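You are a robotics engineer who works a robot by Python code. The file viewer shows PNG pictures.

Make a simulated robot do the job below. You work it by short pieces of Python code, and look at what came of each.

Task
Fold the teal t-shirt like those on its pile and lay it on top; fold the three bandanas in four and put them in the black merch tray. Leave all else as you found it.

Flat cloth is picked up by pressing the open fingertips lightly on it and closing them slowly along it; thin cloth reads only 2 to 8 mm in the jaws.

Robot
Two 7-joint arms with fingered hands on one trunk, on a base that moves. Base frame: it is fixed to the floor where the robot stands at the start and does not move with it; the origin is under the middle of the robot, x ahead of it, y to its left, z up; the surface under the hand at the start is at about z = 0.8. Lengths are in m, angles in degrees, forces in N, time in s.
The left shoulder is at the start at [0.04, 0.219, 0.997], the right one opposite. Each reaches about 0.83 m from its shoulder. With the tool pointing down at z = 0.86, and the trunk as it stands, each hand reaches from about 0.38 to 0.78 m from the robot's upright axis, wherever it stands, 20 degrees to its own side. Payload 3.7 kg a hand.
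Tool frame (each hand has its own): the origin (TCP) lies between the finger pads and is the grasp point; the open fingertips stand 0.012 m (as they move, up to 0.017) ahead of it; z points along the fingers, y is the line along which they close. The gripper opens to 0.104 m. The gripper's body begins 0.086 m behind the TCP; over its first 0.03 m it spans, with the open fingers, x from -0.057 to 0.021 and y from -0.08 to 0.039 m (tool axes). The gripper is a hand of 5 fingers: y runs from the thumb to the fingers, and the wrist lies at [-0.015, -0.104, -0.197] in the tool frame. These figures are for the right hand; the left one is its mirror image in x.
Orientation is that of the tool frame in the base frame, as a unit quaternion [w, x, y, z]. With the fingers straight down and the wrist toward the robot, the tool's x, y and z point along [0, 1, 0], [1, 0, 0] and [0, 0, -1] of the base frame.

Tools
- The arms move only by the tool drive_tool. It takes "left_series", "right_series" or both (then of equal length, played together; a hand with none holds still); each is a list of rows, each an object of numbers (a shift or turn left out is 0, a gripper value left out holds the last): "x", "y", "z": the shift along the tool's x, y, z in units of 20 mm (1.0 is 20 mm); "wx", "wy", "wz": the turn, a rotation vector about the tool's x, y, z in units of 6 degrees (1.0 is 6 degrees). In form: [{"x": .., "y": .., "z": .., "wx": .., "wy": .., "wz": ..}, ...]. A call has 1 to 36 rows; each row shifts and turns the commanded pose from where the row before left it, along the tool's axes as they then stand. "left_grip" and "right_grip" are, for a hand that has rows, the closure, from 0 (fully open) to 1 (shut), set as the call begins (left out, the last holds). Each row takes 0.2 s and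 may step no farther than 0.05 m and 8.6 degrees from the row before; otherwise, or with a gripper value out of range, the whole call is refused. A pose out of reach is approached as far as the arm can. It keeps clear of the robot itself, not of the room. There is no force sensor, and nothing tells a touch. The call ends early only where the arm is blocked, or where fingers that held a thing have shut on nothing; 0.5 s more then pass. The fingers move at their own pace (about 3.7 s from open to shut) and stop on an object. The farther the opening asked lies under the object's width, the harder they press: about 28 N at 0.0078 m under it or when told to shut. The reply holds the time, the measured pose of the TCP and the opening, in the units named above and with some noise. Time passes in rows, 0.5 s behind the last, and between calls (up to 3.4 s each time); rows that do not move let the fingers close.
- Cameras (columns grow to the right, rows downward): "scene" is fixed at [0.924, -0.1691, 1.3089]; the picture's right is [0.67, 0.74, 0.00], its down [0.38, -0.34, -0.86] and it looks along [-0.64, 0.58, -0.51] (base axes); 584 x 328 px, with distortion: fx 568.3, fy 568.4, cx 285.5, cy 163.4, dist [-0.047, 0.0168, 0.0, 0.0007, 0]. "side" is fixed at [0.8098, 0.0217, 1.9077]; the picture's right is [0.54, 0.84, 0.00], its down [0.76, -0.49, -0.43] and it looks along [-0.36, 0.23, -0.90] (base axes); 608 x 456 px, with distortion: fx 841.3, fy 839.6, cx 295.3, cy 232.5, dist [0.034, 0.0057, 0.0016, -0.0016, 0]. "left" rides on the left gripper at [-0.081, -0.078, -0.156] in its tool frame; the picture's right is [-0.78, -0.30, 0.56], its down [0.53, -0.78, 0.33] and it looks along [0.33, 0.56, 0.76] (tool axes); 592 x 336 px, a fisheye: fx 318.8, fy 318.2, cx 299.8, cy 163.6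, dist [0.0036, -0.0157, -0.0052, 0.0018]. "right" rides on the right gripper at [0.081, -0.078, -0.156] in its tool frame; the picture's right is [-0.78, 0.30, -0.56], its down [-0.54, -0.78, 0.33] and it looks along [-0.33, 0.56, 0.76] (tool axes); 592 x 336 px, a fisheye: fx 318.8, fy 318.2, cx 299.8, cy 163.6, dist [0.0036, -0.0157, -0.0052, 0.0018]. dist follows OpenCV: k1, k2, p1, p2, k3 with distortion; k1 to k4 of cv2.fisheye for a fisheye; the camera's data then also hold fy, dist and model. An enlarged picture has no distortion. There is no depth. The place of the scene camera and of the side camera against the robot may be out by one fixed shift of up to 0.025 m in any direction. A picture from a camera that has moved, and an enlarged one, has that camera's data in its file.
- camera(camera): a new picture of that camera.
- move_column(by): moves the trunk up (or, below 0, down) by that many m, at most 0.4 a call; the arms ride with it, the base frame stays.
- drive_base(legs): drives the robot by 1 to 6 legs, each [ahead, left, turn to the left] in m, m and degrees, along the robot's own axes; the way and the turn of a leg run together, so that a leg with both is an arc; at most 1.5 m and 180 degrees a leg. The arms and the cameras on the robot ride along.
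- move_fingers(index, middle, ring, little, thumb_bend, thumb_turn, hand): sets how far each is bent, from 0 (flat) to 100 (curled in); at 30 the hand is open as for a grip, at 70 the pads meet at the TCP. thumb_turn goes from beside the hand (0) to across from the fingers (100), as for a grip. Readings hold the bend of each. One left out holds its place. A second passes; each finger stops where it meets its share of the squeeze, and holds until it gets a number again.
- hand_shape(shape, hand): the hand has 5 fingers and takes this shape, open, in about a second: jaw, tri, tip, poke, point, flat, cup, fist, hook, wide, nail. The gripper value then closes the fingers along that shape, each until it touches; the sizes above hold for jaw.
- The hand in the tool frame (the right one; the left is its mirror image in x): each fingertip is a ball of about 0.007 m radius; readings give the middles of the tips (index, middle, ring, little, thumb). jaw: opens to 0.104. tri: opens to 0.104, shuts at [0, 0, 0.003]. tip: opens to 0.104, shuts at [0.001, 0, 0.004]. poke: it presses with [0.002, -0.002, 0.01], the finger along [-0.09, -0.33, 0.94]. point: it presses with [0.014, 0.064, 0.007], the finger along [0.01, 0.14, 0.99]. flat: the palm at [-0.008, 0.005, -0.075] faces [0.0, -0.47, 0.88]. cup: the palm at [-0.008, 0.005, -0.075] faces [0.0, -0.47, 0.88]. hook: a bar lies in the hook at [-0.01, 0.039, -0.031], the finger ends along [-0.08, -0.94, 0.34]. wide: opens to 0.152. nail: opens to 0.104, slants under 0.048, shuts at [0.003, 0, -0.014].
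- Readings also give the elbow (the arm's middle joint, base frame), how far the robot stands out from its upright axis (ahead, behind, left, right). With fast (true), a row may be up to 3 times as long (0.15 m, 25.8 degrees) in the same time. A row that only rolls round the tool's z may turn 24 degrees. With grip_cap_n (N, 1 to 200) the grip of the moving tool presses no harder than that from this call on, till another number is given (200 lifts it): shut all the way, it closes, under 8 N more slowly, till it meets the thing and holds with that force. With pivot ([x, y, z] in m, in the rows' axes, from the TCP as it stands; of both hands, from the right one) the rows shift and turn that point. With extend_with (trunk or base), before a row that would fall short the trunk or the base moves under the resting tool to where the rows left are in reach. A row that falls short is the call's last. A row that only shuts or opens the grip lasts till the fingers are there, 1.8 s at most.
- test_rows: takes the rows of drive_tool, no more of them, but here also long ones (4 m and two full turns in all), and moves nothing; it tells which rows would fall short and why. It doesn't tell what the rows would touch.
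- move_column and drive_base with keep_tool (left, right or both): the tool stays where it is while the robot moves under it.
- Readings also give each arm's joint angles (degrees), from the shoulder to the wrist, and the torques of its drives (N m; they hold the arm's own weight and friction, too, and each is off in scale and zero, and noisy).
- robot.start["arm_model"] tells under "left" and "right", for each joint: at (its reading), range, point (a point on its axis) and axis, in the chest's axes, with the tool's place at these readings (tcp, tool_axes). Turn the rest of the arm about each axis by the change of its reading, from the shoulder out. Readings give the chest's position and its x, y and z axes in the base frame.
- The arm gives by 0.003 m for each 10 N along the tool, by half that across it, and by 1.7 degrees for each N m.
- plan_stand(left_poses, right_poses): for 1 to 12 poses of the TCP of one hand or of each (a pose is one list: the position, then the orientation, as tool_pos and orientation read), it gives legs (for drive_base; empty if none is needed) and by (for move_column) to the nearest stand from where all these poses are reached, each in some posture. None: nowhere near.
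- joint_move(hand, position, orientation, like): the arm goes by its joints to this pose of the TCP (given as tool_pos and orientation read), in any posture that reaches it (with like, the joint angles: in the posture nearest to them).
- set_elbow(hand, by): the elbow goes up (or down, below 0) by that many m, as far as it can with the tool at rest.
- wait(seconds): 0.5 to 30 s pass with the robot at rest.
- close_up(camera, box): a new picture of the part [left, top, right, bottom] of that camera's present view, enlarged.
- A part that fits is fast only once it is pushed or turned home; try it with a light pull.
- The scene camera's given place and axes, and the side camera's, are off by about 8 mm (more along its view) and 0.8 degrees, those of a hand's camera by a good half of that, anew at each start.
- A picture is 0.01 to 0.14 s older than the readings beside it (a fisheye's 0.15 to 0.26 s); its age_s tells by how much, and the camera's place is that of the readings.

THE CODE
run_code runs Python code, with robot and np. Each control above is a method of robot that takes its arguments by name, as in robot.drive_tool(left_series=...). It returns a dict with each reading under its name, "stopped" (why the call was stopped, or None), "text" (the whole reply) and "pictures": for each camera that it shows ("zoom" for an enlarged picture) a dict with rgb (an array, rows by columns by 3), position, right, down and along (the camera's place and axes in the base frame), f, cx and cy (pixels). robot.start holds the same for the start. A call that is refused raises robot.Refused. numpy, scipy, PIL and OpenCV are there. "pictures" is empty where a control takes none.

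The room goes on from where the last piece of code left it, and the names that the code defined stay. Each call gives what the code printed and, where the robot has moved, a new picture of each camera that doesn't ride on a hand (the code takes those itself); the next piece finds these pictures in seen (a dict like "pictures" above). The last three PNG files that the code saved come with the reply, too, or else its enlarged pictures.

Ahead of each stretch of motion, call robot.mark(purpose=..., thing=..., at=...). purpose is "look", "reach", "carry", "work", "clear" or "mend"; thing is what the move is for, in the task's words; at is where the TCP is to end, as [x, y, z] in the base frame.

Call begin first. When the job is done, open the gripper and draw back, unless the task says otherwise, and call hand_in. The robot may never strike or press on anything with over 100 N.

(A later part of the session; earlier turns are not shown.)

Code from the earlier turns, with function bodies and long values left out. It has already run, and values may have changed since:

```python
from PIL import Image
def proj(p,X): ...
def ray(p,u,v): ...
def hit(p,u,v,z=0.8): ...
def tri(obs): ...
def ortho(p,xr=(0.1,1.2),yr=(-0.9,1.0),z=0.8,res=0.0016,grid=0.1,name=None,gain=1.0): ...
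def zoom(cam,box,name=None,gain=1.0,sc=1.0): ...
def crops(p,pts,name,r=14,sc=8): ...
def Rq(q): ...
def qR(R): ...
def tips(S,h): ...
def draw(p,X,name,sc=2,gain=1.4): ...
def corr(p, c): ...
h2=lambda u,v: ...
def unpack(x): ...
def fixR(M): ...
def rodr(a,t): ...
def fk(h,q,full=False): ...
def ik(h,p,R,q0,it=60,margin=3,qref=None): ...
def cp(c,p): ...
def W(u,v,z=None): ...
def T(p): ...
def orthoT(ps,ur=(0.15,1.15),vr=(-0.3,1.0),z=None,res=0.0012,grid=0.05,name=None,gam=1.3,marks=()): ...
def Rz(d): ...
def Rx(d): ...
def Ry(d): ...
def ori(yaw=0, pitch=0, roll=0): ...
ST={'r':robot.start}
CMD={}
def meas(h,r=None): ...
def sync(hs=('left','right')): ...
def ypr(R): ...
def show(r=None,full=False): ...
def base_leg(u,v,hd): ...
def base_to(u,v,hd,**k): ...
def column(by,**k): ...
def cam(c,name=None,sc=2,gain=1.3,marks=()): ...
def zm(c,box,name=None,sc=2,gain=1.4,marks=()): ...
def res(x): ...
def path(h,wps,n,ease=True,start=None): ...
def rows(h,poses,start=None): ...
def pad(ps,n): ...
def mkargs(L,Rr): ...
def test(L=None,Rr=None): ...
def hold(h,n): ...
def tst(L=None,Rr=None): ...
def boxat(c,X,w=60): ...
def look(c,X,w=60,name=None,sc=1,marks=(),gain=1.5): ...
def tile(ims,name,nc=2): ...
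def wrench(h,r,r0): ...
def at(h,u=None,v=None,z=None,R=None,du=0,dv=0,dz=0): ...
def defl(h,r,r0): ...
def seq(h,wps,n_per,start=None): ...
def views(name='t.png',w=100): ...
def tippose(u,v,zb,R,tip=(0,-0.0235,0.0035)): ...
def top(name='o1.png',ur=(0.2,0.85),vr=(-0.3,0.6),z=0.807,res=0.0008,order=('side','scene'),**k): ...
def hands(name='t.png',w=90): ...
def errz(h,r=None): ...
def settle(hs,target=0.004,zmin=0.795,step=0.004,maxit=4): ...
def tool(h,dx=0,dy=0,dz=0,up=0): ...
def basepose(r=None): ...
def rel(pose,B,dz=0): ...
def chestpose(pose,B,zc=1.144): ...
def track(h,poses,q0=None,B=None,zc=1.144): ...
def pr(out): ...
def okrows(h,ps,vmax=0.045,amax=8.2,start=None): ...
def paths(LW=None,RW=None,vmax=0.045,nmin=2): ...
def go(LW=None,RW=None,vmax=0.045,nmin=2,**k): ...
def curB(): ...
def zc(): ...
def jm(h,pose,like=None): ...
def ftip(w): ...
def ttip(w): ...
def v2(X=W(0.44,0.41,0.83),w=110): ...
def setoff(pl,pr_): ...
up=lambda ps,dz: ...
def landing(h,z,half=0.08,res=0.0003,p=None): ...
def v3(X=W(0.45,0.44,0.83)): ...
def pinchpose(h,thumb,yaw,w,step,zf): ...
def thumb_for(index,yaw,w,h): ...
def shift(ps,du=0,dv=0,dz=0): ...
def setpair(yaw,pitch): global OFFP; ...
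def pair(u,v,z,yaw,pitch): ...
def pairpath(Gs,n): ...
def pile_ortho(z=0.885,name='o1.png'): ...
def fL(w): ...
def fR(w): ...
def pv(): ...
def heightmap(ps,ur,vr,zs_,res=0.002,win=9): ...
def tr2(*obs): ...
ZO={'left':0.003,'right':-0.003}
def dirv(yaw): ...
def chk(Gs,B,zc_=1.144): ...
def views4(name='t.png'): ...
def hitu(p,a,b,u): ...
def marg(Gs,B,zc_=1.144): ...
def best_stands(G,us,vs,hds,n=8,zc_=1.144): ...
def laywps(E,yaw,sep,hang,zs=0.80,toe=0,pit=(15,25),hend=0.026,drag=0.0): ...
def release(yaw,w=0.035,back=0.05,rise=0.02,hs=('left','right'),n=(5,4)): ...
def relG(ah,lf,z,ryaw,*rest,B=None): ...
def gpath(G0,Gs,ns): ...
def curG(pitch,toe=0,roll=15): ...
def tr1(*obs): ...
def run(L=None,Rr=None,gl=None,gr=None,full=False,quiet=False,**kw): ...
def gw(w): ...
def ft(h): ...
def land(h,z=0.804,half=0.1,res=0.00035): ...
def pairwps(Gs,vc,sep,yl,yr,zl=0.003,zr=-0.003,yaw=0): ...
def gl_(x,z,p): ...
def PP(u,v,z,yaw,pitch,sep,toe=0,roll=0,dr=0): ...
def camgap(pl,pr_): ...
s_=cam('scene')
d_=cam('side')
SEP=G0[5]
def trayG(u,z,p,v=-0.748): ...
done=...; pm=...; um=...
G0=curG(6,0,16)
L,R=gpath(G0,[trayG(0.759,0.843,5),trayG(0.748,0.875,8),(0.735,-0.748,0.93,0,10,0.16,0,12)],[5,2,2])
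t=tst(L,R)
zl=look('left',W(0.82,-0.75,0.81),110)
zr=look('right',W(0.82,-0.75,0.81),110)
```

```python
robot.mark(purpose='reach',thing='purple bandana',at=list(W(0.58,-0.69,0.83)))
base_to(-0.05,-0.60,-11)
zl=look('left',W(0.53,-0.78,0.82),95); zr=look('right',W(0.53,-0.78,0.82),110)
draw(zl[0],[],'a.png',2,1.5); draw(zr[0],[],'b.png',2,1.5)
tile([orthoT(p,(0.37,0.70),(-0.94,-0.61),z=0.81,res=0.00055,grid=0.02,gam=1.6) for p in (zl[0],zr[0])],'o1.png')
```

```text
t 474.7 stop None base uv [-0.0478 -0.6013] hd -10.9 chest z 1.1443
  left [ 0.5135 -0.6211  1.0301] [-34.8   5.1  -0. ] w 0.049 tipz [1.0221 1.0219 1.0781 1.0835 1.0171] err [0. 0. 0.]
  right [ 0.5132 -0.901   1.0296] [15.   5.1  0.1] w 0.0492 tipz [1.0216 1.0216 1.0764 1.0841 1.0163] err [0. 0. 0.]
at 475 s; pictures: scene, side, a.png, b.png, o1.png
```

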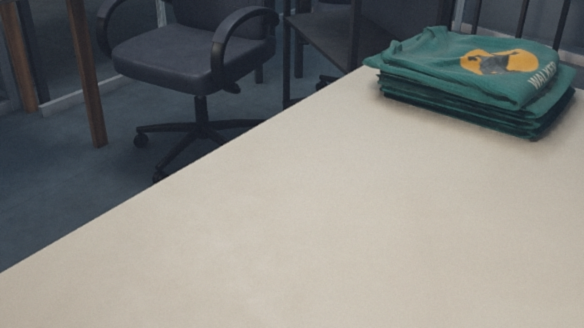

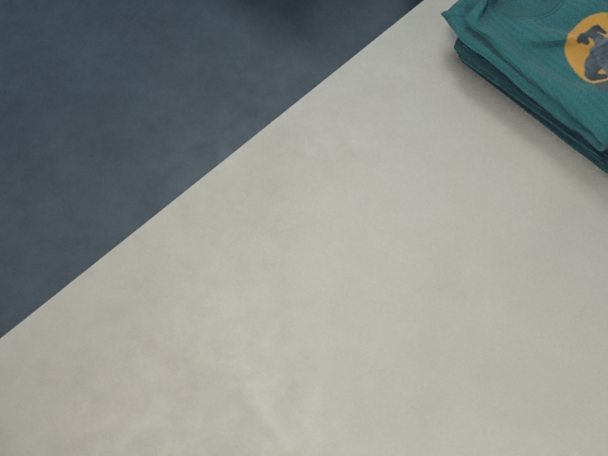

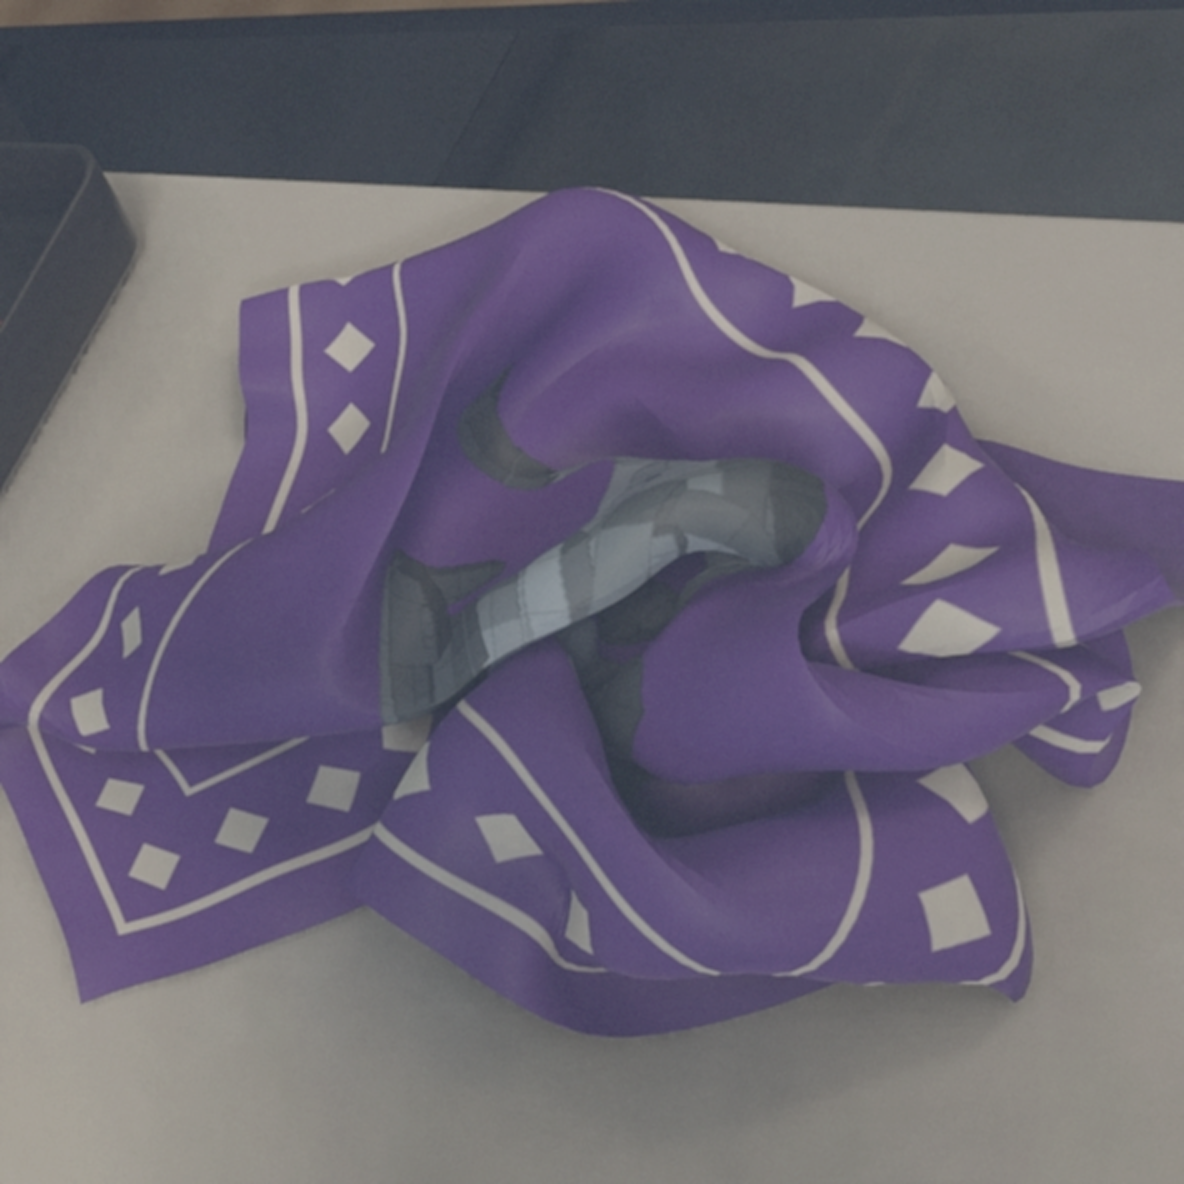

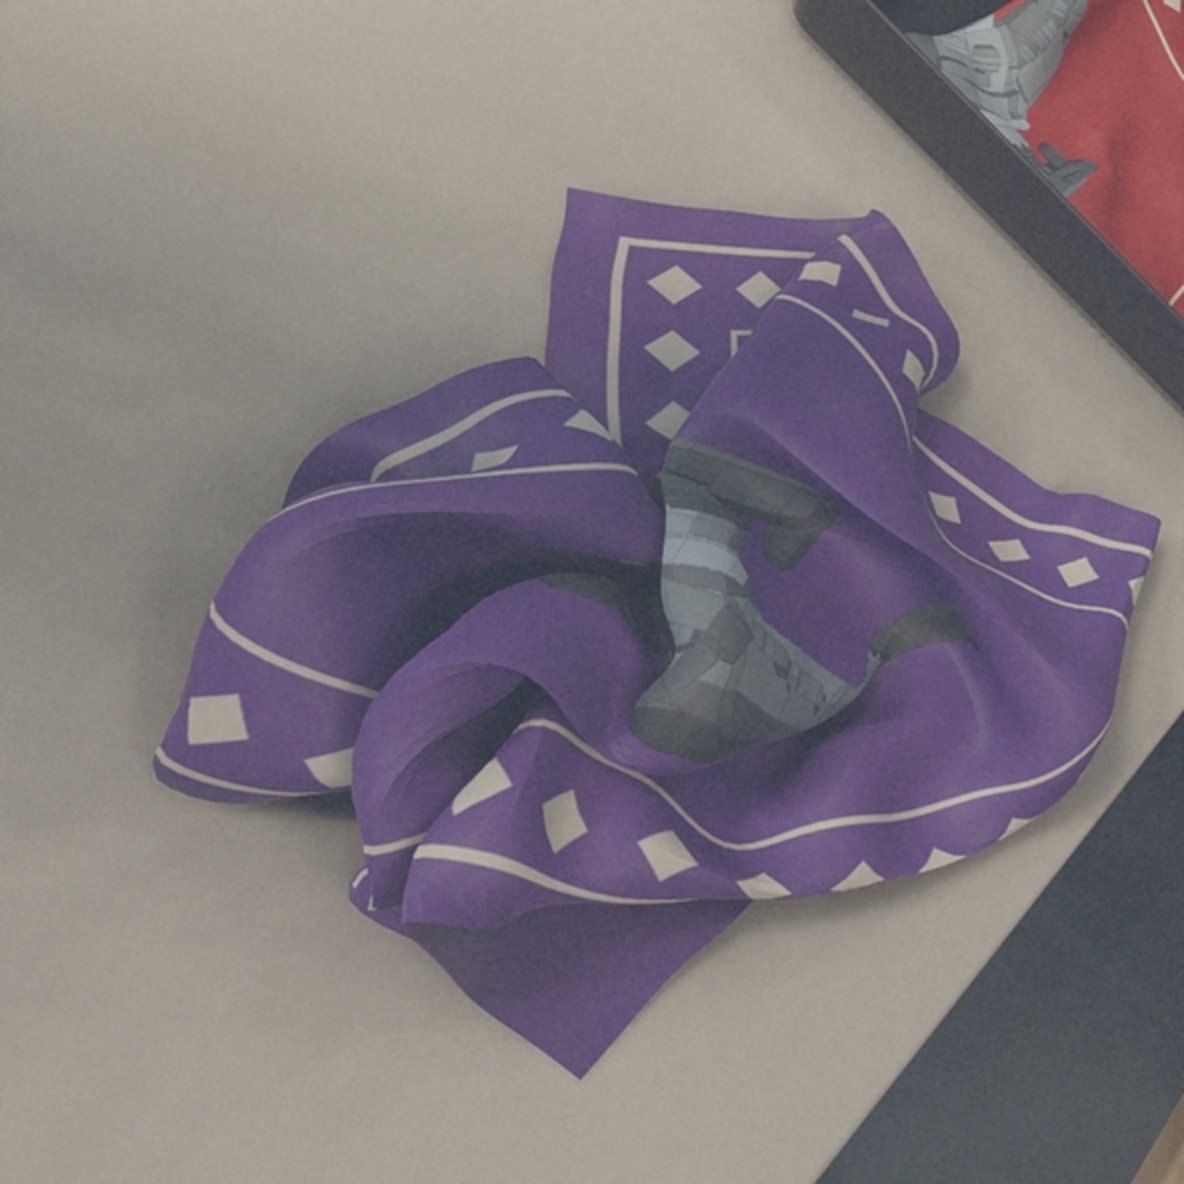

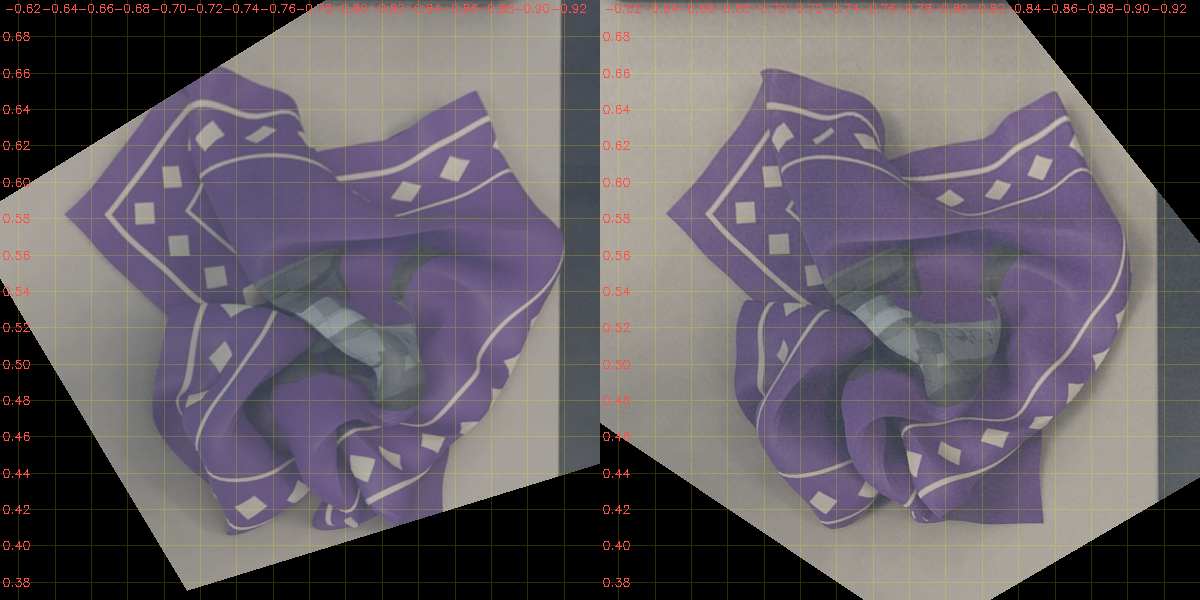

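```python
views4('t.png'); show()
pl=cam('left'); pr=cam('right')
a=orthoT([pl],(0.3,1.02),(-0.98,-0.15),res=0.001,name='a.png',gam=1.6)
a=orthoT([pr],(0.3,0.8),(-0.98,-0.55),res=0.0006,name='b.png',gam=1.6)
```

```text
t 474.7 stop None base uv [-0.0478 -0.6013] hd -10.9 chest z 1.1443
  left [ 0.5135 -0.6211  1.0301] [-34.8   5.1  -0. ] w 0.049 tipz [1.0221 1.0219 1.0781 1.0835 1.0171] err [0. 0. 0.]
  right [ 0.5132 -0.901   1.0296] [15.   5.1  0.1] w 0.0492 tipz [1.0216 1.0216 1.0764 1.0841 1.0163] err [0. 0. 0.]
at 475 s; pictures: t.png, a.png, b.png
```

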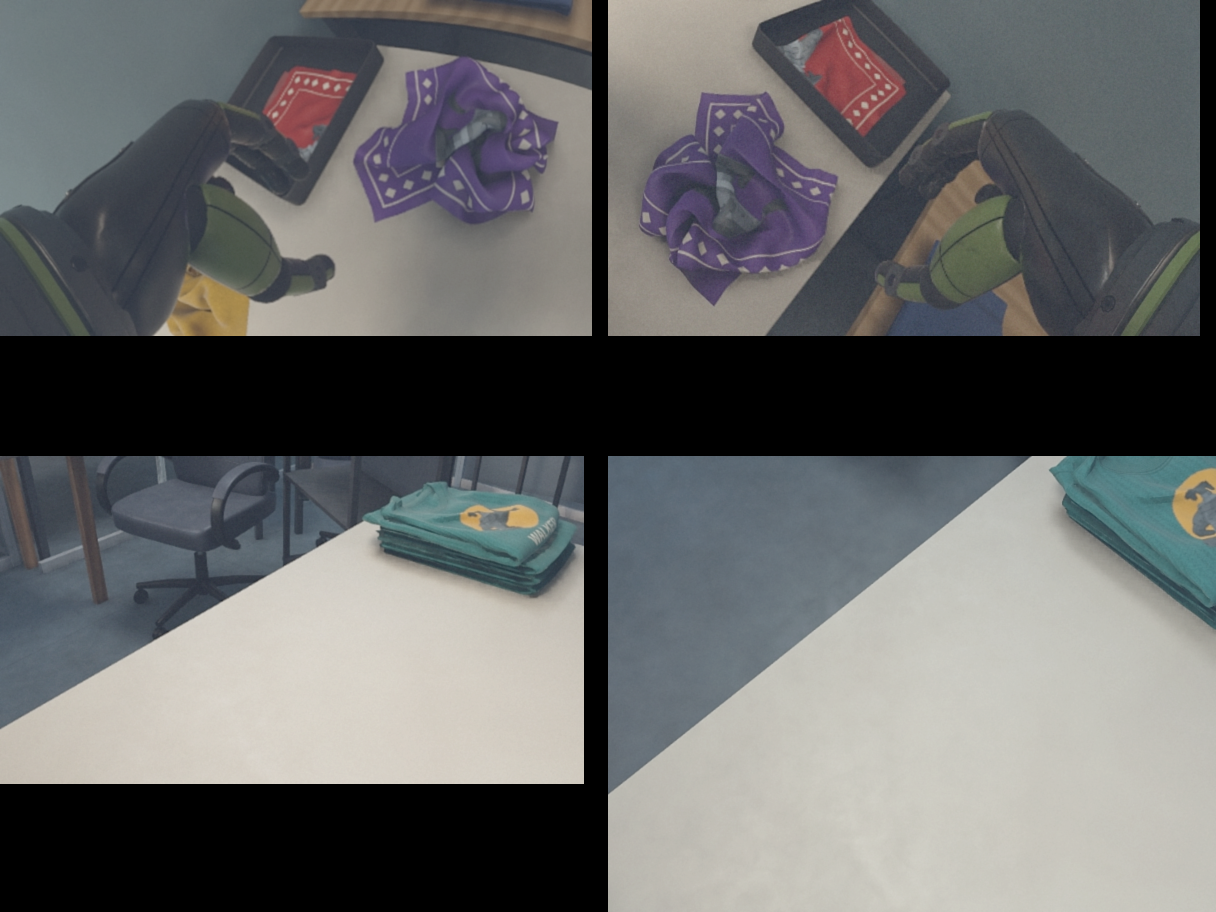

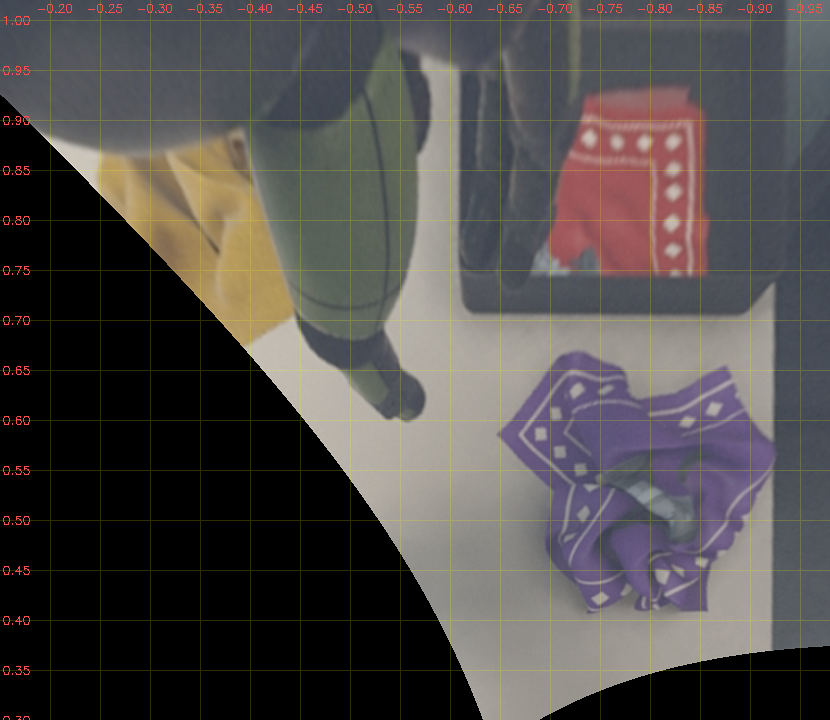

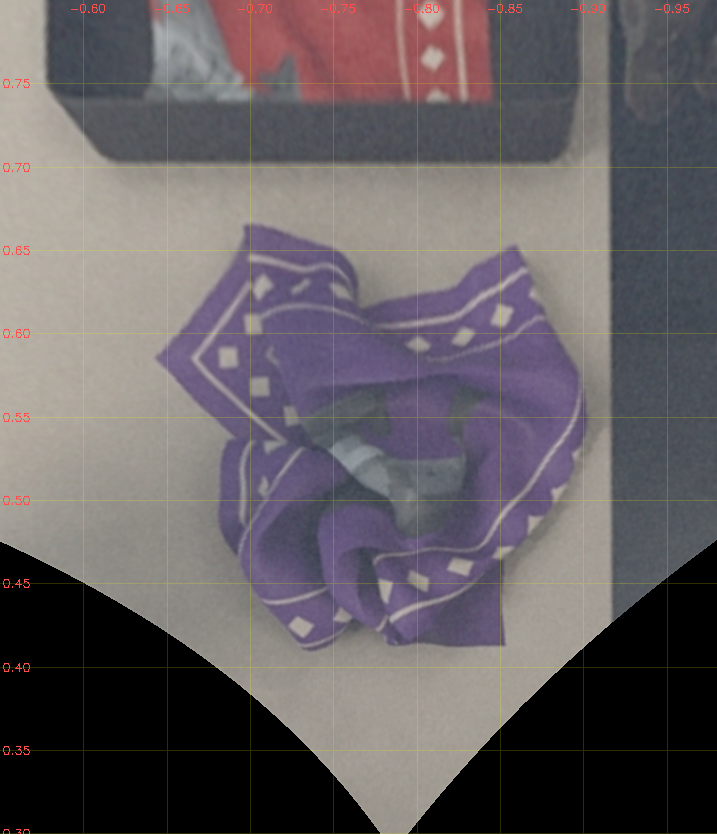

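```python
X=W(0.585,-0.70,0.805)
pa,ia=look('left',X,55); pb,ib=look('right',X,55)
tile([ia,ib],'t.png')
o1=orthoT(pa,(0.51,0.68),(-0.78,-0.62),z=0.803,res=0.0003,grid=0.02,gam=1.6); o2=orthoT(pb,(0.51,0.68),(-0.78,-0.62),z=0.803,res=0.0003,grid=0.02,gam=1.6)
tile([o1,o2],'a.png')
for yaw in (-70,-85,-95,-105):
    L,_=paths([(W(0.578,-0.684,0.87),ori(yaw,5)),(W(0.578,-0.684,0.815),ori(yaw,5))],None); print(yaw,len(L)); tst(L)
print(ZO)
```

```text
-70 7
['every row is in reach']
-85 10
['every row is in reach']
-95 11
['every row is in reach']
-105 13
['left hand would fall short: row 11, 12, 13 (row 11: the arm is stretched; short by 0.018 m and 3.0 degrees; no clear posture reaches the last pose from here; it does with the base 0.1 m ahead and 0.0 to the left; it does with the tool turned by [20.0, -23.0, 2.0] degrees about the base axes; with extend_with the robot looks for a place from which the rows are in reach)']
{'left': 0.003, 'right': -0.003}
at 475 s; pictures: scene, side, t.png, a.png
```

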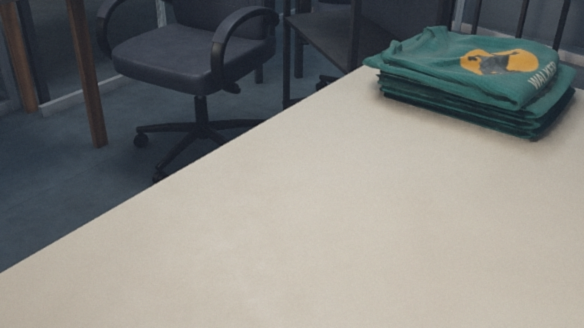

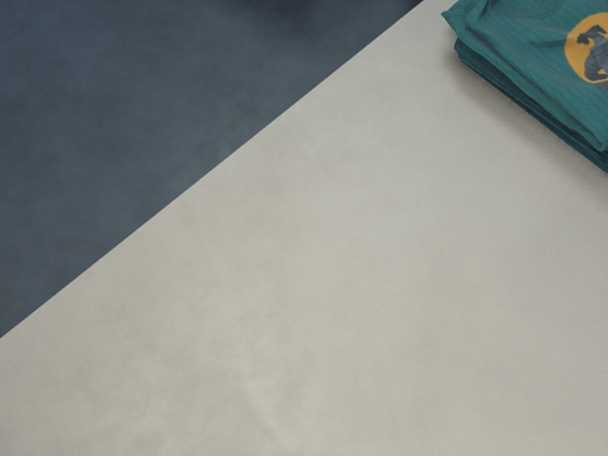

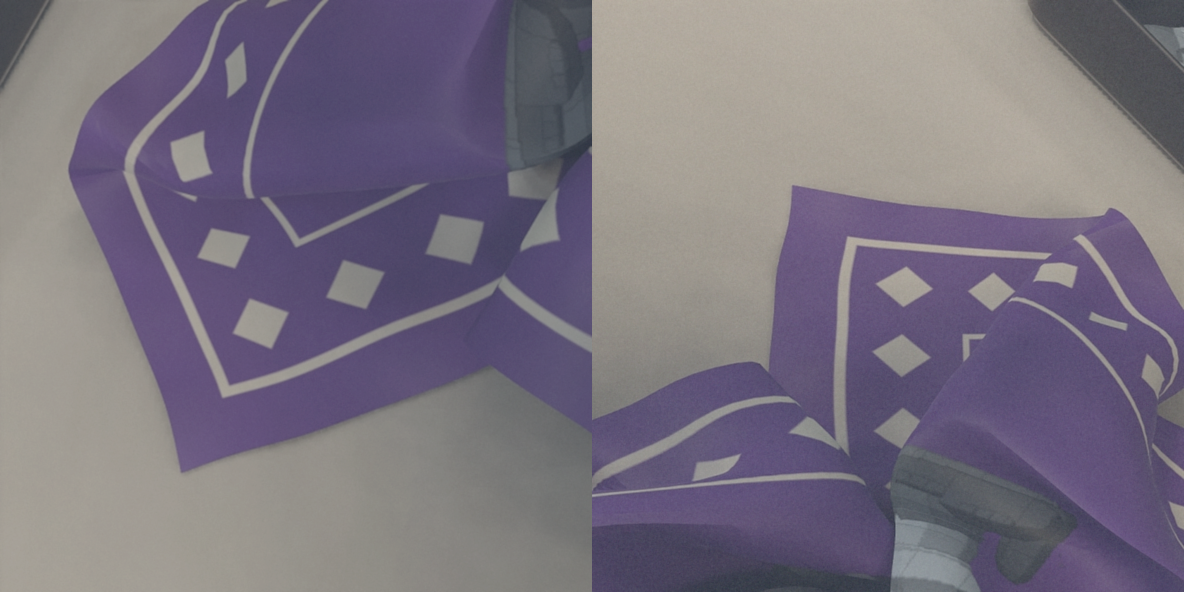

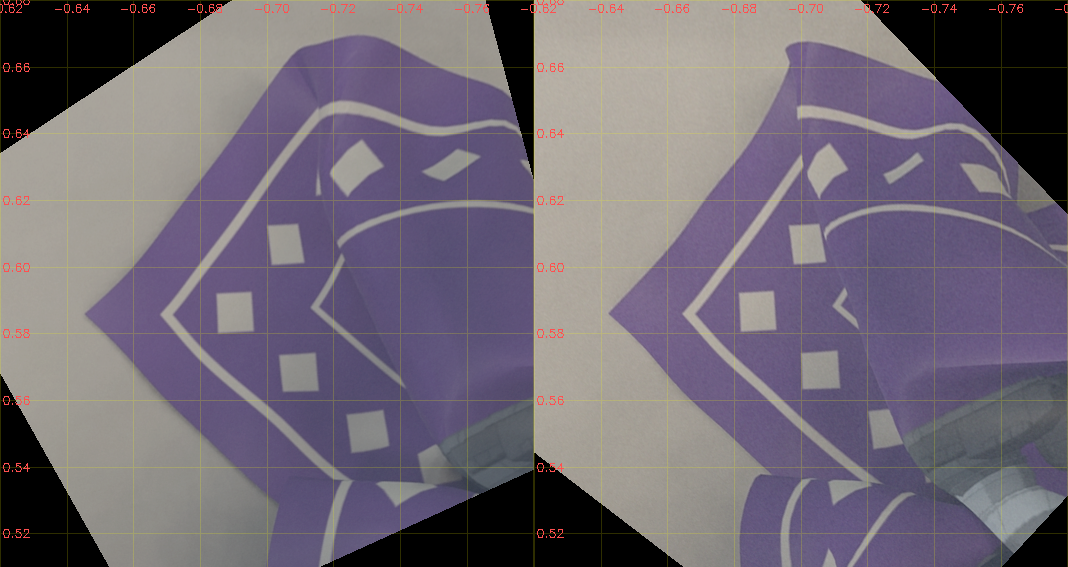

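```python
robot.mark(purpose='reach',thing='purple bandana',at=W(0.581,-0.681,0.815).tolist())
go([(W(0.575,-0.672,0.90),ori(-90,5)),(W(0.581,-0.681,0.84),ori(-98,5))],None,gl=gw(0.046))
p=look('left',CMD['left'][0]-[0,0,0.03],150,name='t.png')
Image.fromarray(land('left',half=0.09,res=0.0003)).save('a.png')
```

```text
t 477.6 stop None base uv [-0.0478 -0.6013] hd -10.9 chest z 1.1434
  left [ 0.583  -0.6821  0.8399] [-98.1   5.2   0.1] w 0.0453 tipz [0.8312 0.8316 0.8879 0.8933 0.8271] err [ 2.  -1.1 -0.1]
  right [ 0.5133 -0.9016  1.0296] [15.   5.1  0.1] w 0.0492 tipz [1.0216 1.0216 1.0764 1.0841 1.0163] err [ 0.1 -0.6  0. ]
at 478 s; pictures: scene, side, t.png, a.png
```

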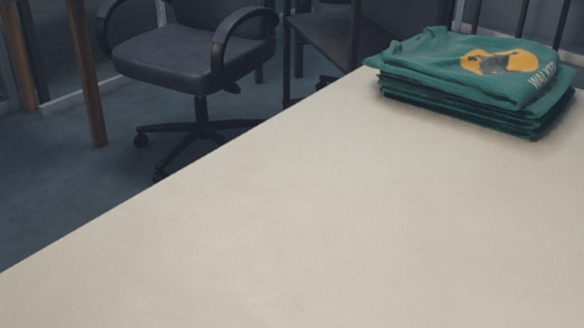

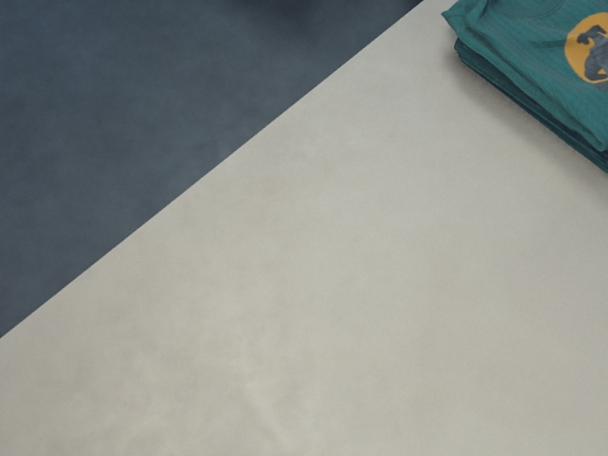

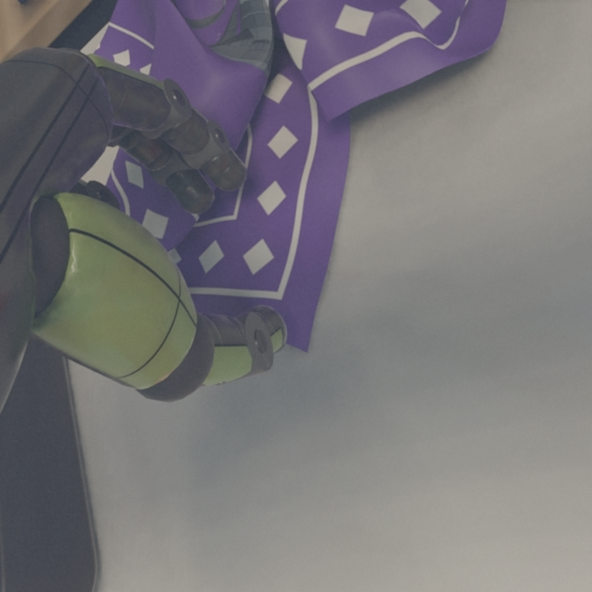

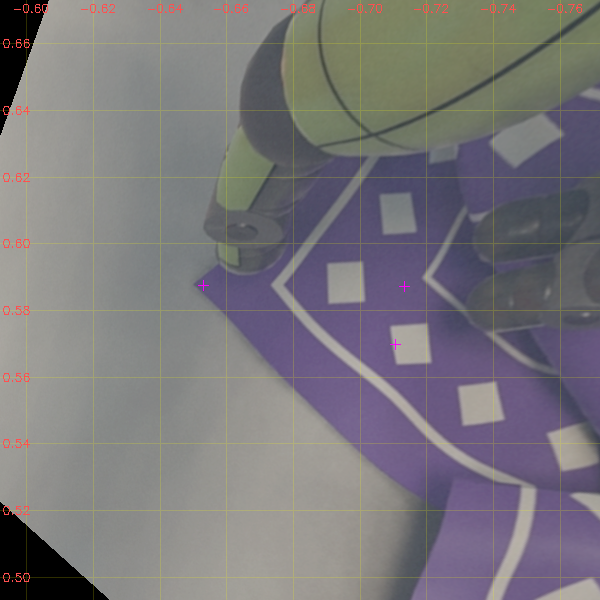

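```python
r0=ST['r']
run(path('left',[at('left',dv=-0.0045,du=-0.001,z=0.828),at('left',dv=-0.0045,du=-0.001,z=0.8145)],4))
settle(['left']); print(wrench('left',ST['r'],r0))
robot.mark(purpose='work',thing='purple bandana',at=CMD['left'][0].tolist())
run(hold('left',9),gl=1,grip_cap_n=15); ft('left')
p=look('left',CMD['left'][0]-[0,0,0.0],90,name='t.png')
```

```text
t 478.3 stop None base uv [-0.0478 -0.6013] hd -10.9 chest z 1.1434
  left [ 0.5824 -0.6823  0.8381] [-98.    5.2  -0. ] w 0.0453 tipz [0.8294 0.8298 0.8861 0.8914 0.8253] err [ 2.4  3.2 23.6]
  right [ 0.5136 -0.9012  1.0297] [15.   5.1  0.1] w 0.0492 tipz [1.0217 1.0217 1.0765 1.0842 1.0164] err [ 0.4 -0.2  0.1]
['time: 478.3', 'left hand out of reach, approached as far as the arm can: row 1 (row 1: the arm is stretched; short by 0.004 m and 0.0 degrees)', "left joints allow a turn about the tool's z of: [0.0, 0.0]", 'trunk travel left (down, up): [-0.381, 0.091]', 'robot x, y, heading: [0.0678, -0.5994, 0.1]', 'stands out: [0.7, 0.36, 0.28, 0.44]', 'chest position: [0.0736, -0.6005, 1.1434]', 'chest axes: [[1.0, 0.0009, -0.0034], [-0.0009, 1.0, 0.0008], [0.0034, -0.0008, 1.0]]']
Traceback (most recent call last):
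  File "code178", line 2, in <module>
    run(path('left',[at('left',dv=-0.0045,du=-0.001,z=0.828),at('left',dv=-0.0045,du=-0.001,z=0.8145)],4))
    ~~~^^^^^^^^^^^^^^^^^^^^^^^^^^^^^^^^^^^^^^^^^^^^^^^^^^^^^^^^^^^^^^^^^^^^^^^^^^^^^^^^^^^^^^^^^^^^^^^^^^^
  File "code136", line 7, in run
    print([l for l in r['text'].split('\n') if not l.startswith(('left_','right_'))]); sync([k for k,p in (('left',L),('right',Rr)) if p]); raise RuntimeError('fell short')
                                                                                                                                            ^^^^^^^^^^^^^^^^^^^^^^^^^^^^^^^^
RuntimeError: fell short
at 478 s; pictures: scene, side
```

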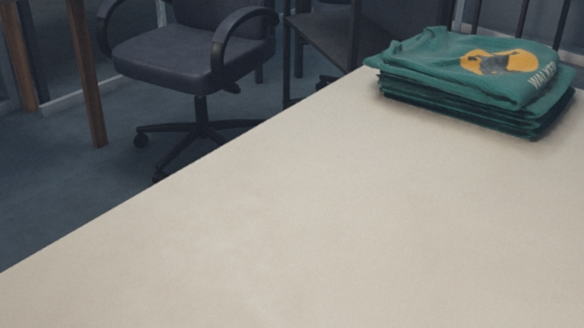

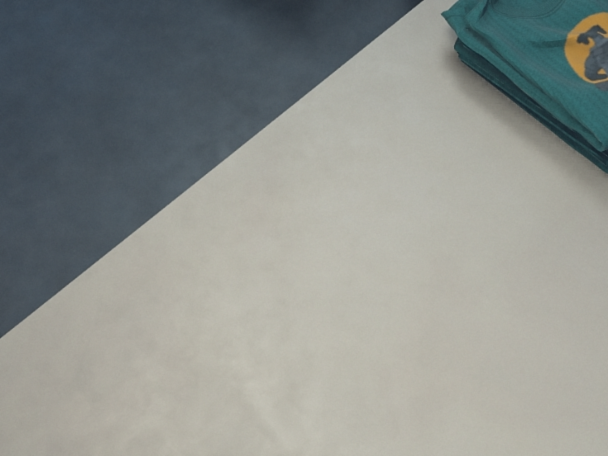

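```python
R_=ori(-93,5,5)
t=tst(path('left',[(W(0.582,-0.6855,0.829),R_),(W(0.582,-0.6855,0.805),R_)],5))
if 'short' not in t['text']:
    robot.mark(purpose='reach',thing='purple bandana',at=W(0.582,-0.6855,0.8145).tolist())
    r0=ST['r']
    run(seq('left',[(W(0.582,-0.6855,0.829),R_),(W(0.582,-0.6855,0.8145),R_)],[2,3]))
    settle(['left']); print(wrench('left',ST['r'],r0))
    p,i1=look('left',CMD['left'][0]-[0,0,0.0],90)
    robot.mark(purpose='work',thing='purple bandana',at=CMD['left'][0].tolist())
    run(hold('left',9),gl=1,grip_cap_n=15); ft('left')
    p,i2=look('left',CMD['left'][0]-[0,0,0.0],90); tile([i1,i2],'t.png')
```

```text
['every row is in reach']
t 479.7 stop None base uv [-0.0478 -0.6013] hd -10.8 chest z 1.143
  left [ 0.5807 -0.6857  0.821 ] [-92.8   4.5   5.3] w 0.0462 tipz [0.8111 0.8132 0.8712 0.8776 0.8091] err [-1.3 -0.2  6.5]
  right [ 0.513  -0.9009  1.0298] [15.   5.1  0.1] w 0.0492 tipz [1.0218 1.0218 1.0766 1.0843 1.0165] err [-0.2  0.   0.2]
t 479.7 stop None base uv [-0.0478 -0.6013] hd -10.8 chest z 1.143
  left [ 0.5807 -0.6857  0.821 ] [-92.8   4.5   5.3] w 0.0462 tipz [0.8111 0.8132 0.8712 0.8776 0.8091] err [-1.3 -0.2  6.5]
  right [ 0.513  -0.9009  1.0298] [15.   5.1  0.1] w 0.0492 tipz [1.0218 1.0218 1.0766 1.0843 1.0165] err [-0.2  0.   0.2]
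[-2.9  2.2 10.3]
t 483.8 stop None base uv [-0.0478 -0.6013] hd -10.8 chest z 1.1429
  left [ 0.582  -0.6856  0.819 ] [-92.8   4.9   5.4] w 0.0 tipz [0.8073 0.8096 0.8798 0.8847 0.8097] err [-0.  -0.1  4.5]
  right [ 0.5135 -0.9011  1.0297] [15.   5.1  0.1] w 0.0492 tipz [1.0217 1.0217 1.0765 1.0842 1.0164] err [ 0.3 -0.2  0.1]
left index [-0.009  -0.0001  0.0039] thumb [-0.0012 -0.0063  0.0017] w 0.0
at 484 s; pictures: scene, side, t.png
```

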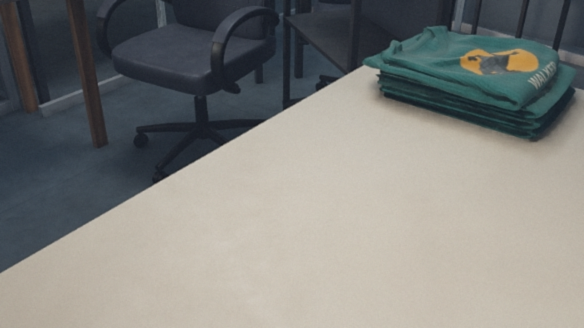

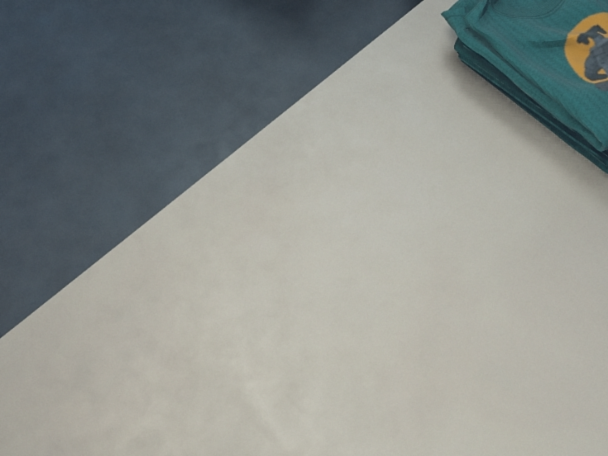

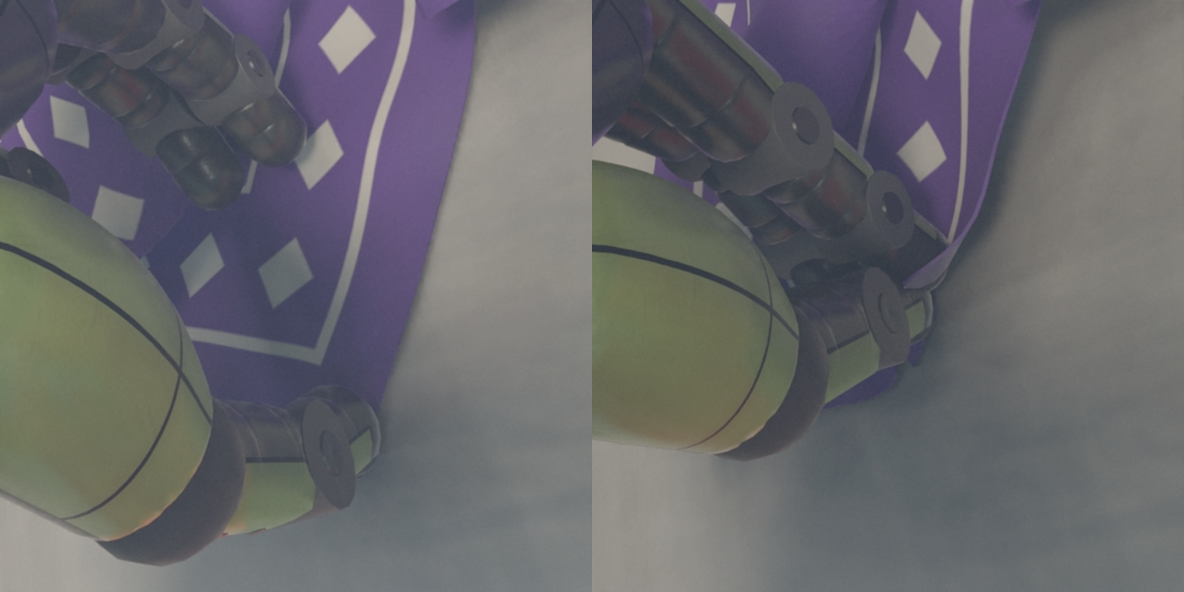

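```python
robot.mark(purpose='carry',thing='purple bandana',at=W(0.565,-0.69,0.90).tolist())
go([(W(0.575,-0.688,0.85),ori(-90,8,3)),(W(0.565,-0.69,0.90),ori(-85,12,0))],None,vmax=0.025); ft('left'); print(ST['r']['left_fingertips'])
p,i1=look('left',CMD['left'][0]-[0,0,0.02],110);p,i2=look('right',CMD['left'][0]-[0,0,0.04],110); tile([i1,i2],'t.png')
```

```text
t 485.2 stop None base uv [-0.0478 -0.6013] hd -10.8 chest z 1.1437
  left [ 0.5627 -0.6894  0.9007] [-85.3  12.    0.2] w 0.0 tipz [0.8898 0.8902 0.9576 0.9615 0.8907] err [-2.3  0.6  0.7]
  right [ 0.5135 -0.9011  1.0298] [15.   5.1  0.1] w 0.0492 tipz [1.0218 1.0218 1.0766 1.0843 1.0165] err [ 0.3 -0.2  0.2]
left index [-0.009  -0.0001  0.0039] thumb [-0.0012 -0.0063  0.0017] w 0.0
[[-0.009, -0.0001, 0.0039], [0.0079, -0.0034, 0.0029], [0.0261, -0.0049, -0.0663], [0.0374, -0.0047, -0.0702], [-0.0012, -0.0063, 0.0017]]
at 485 s; pictures: scene, side, t.png
```

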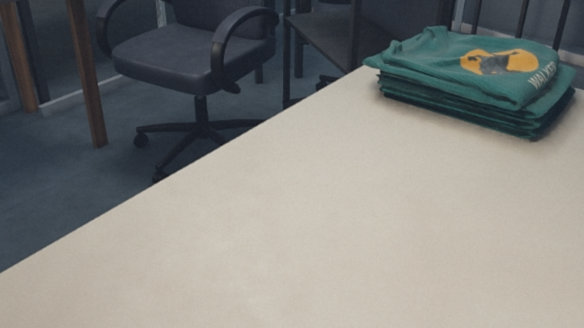

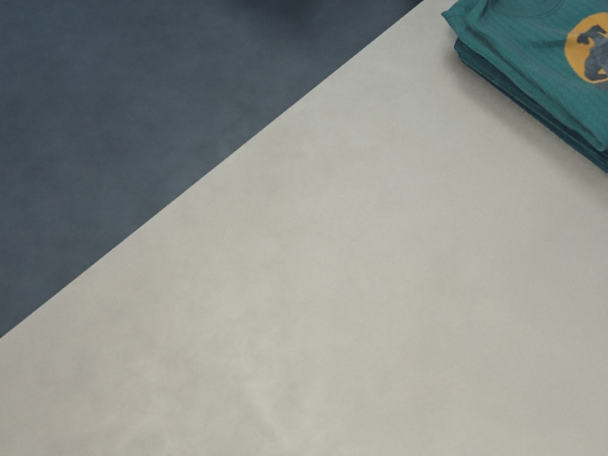

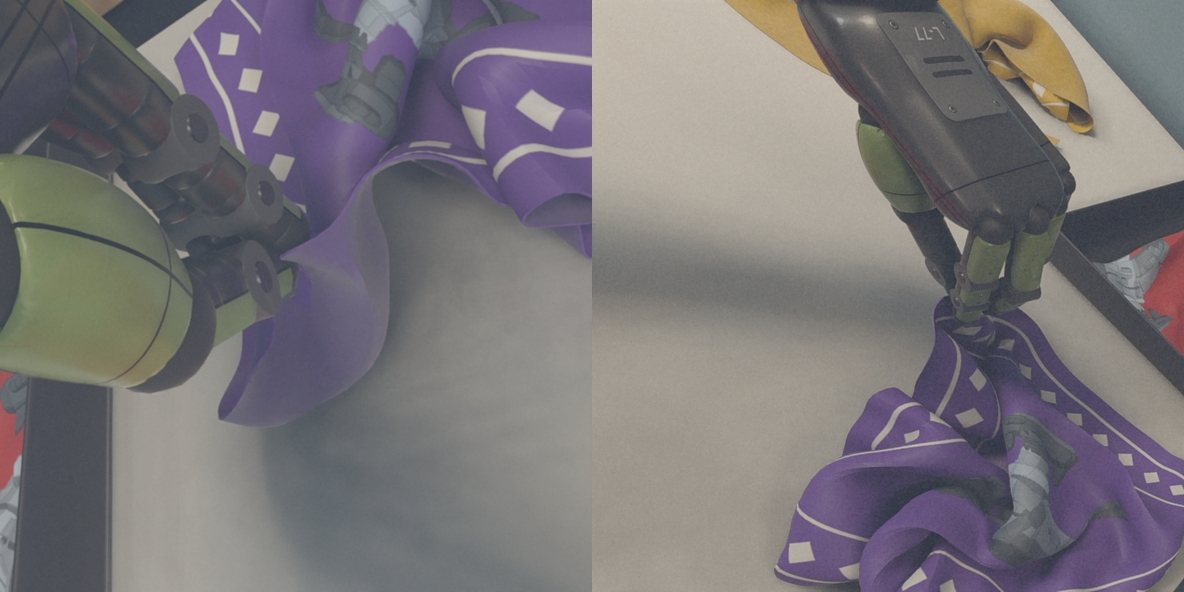

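```python
wp=[(W(0.545,-0.68,1.04),ori(-72,24)),(W(0.52,-0.63,1.21),ori(-56,40)),(W(0.50,-0.57,1.37),ori(-45,55))]
robot.mark(purpose='carry',thing='purple bandana',at=wp[-1][0].tolist())
go(wp,None,vmax=0.04); ft('left')
tile([draw(cam(c),[],None,1) for c in ('left','right')],'t.png')
```

```text
t 489.5 stop None base uv [-0.0478 -0.6013] hd -10.8 chest z 1.1442
  left [ 0.496  -0.5717  1.3703] [-45.7  54.8   0.8] w 0.0 tipz [1.3621 1.359  1.3977 1.4002 1.3572] err [-4.  -1.7  0.3]
  right [ 0.5137 -0.9004  1.0297] [15.   5.1  0.1] w 0.0492 tipz [1.0217 1.0217 1.0765 1.0842 1.0164] err [0.5 0.6 0.1]
left index [-0.0088  0.0014  0.0039] thumb [-0.0012 -0.0063  0.0017] w 0.0
at 490 s; pictures: scene, side, t.png
```

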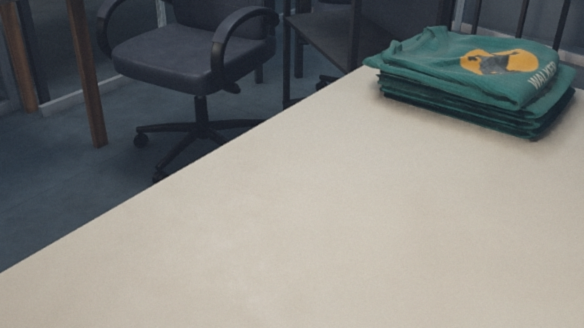

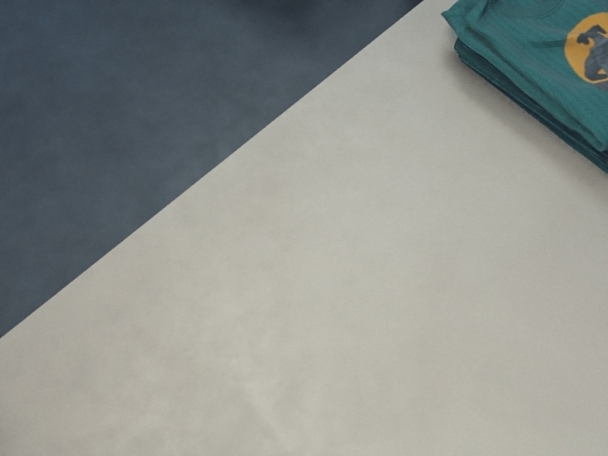

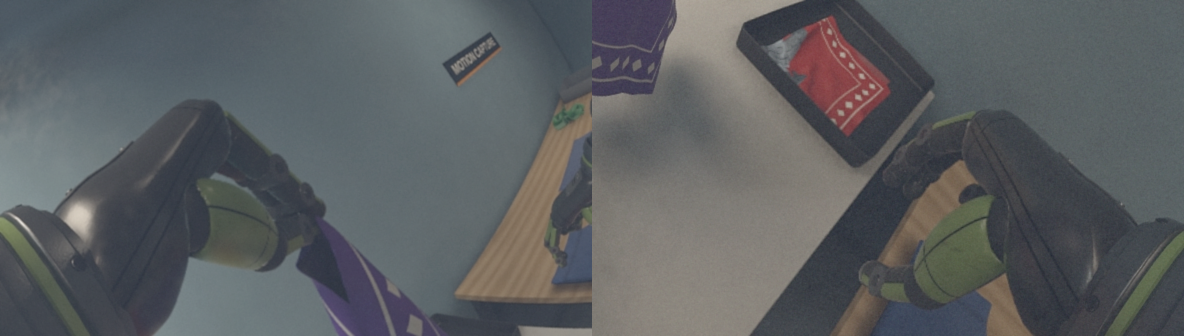

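```python
robot.mark(purpose='carry',thing='purple bandana',at=W(0.44,0.23,1.37).tolist())
base_to(-0.10,0.10,0); ft('left')
views4('t.png')
```

```text
t 494.7 stop None base uv [-0.0934  0.1007] hd -0.5 chest z 1.1441
  left [0.4338 0.2339 1.3701] [-35.   55.    0.8] w 0.0 tipz [1.3632 1.3588 1.3973 1.3998 1.3578] err [0. 0. 0.]
  right [ 0.5119 -0.0859  1.0296] [25.7  5.   0.1] w 0.0492 tipz [1.0215 1.0215 1.0765 1.0842 1.0164] err [0. 0. 0.]
left index [-0.0082  0.0025  0.0033] thumb [-0.0014 -0.0048  0.0024] w 0.0
at 495 s; pictures: scene, side, t.png
```

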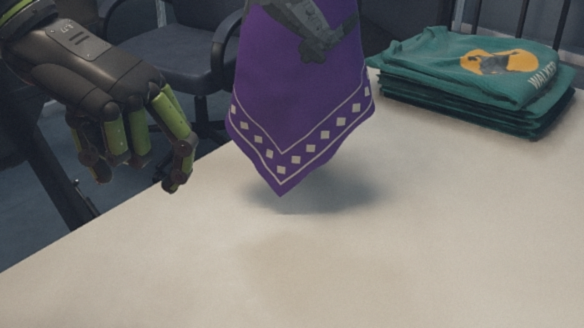

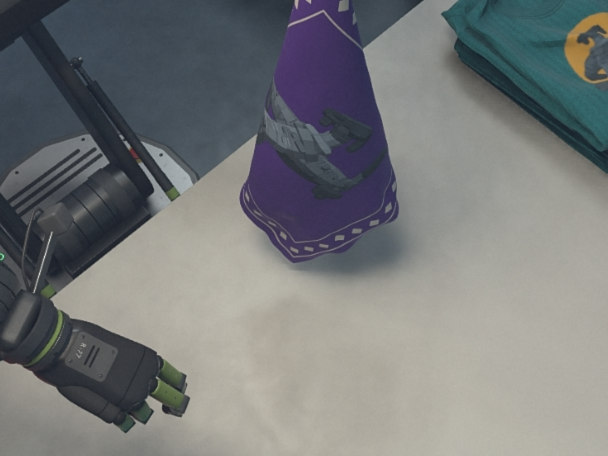

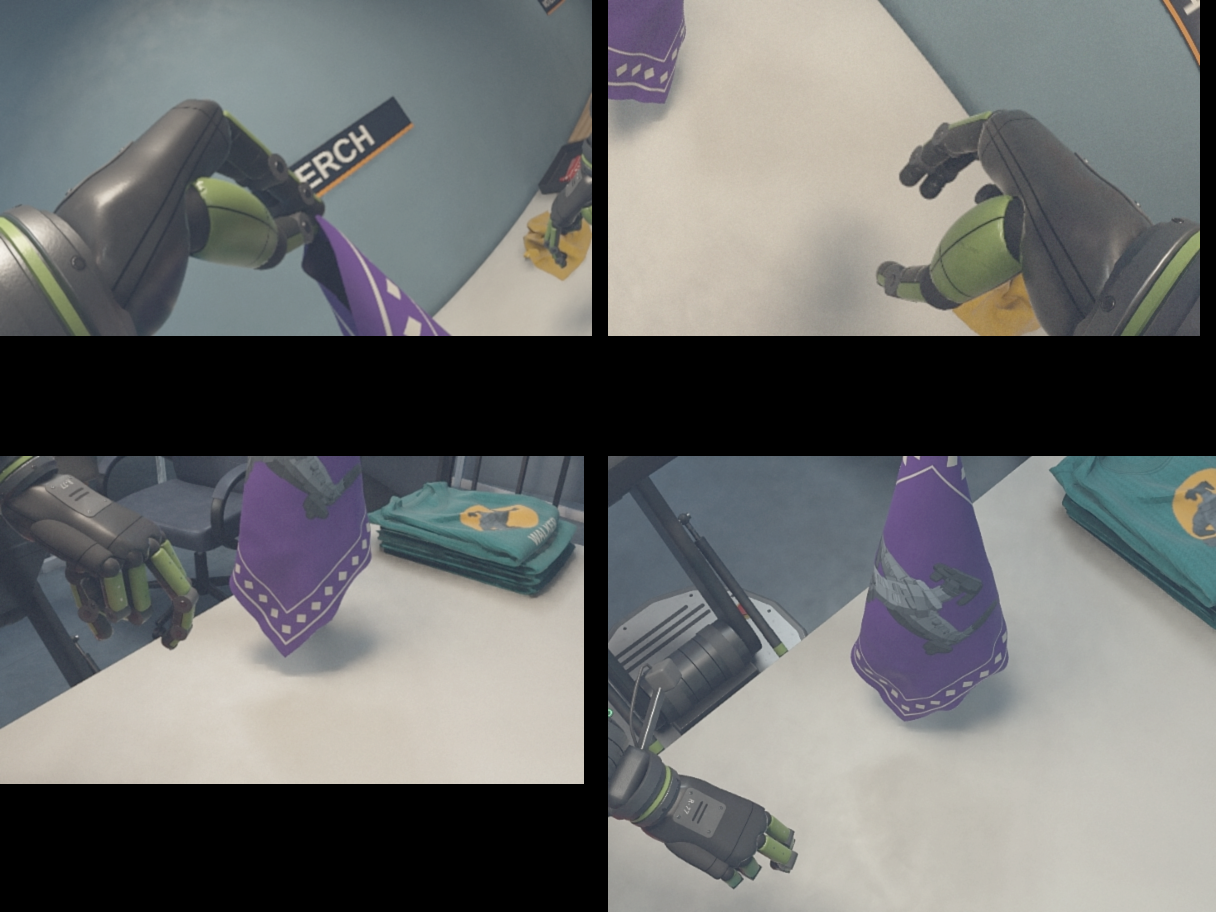

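```python
wp=[(W(0.33,-0.13,1.02),ori(45,30))]
robot.mark(purpose='reach',thing='purple bandana',at=wp[-1][0].tolist())
go(None,wp); ft('left')
X=W(0.434,0.234,1.0)
pr,i1=look('right',X,90); ps,i2=look('scene',X,110); pd,i3=look('side',X,110); pl,i4=look('left',CMD['left'][0]-[0,0,0.04],100)
tile([i1,i2,i3,i4],'t.png')
```

```text
t 497.3 stop None base uv [-0.0934  0.1008] hd -0.5 chest z 1.1436
  left [0.4342 0.2329 1.3701] [-34.9  54.9   0.8] w 0.0 tipz [1.3632 1.3588 1.3974 1.3999 1.3578] err [ 0.4 -1.   0. ]
  right [ 0.3304 -0.1305  1.0199] [45.  30.  -0.3] w 0.0492 tipz [1.0255 1.0254 1.057  1.0633 0.9936] err [ 0.4 -0.5 -0.1]
left index [-0.0082  0.0025  0.0033] thumb [-0.0014 -0.0048  0.0024] w 0.0
at 498 s; pictures: scene, side, t.png
```

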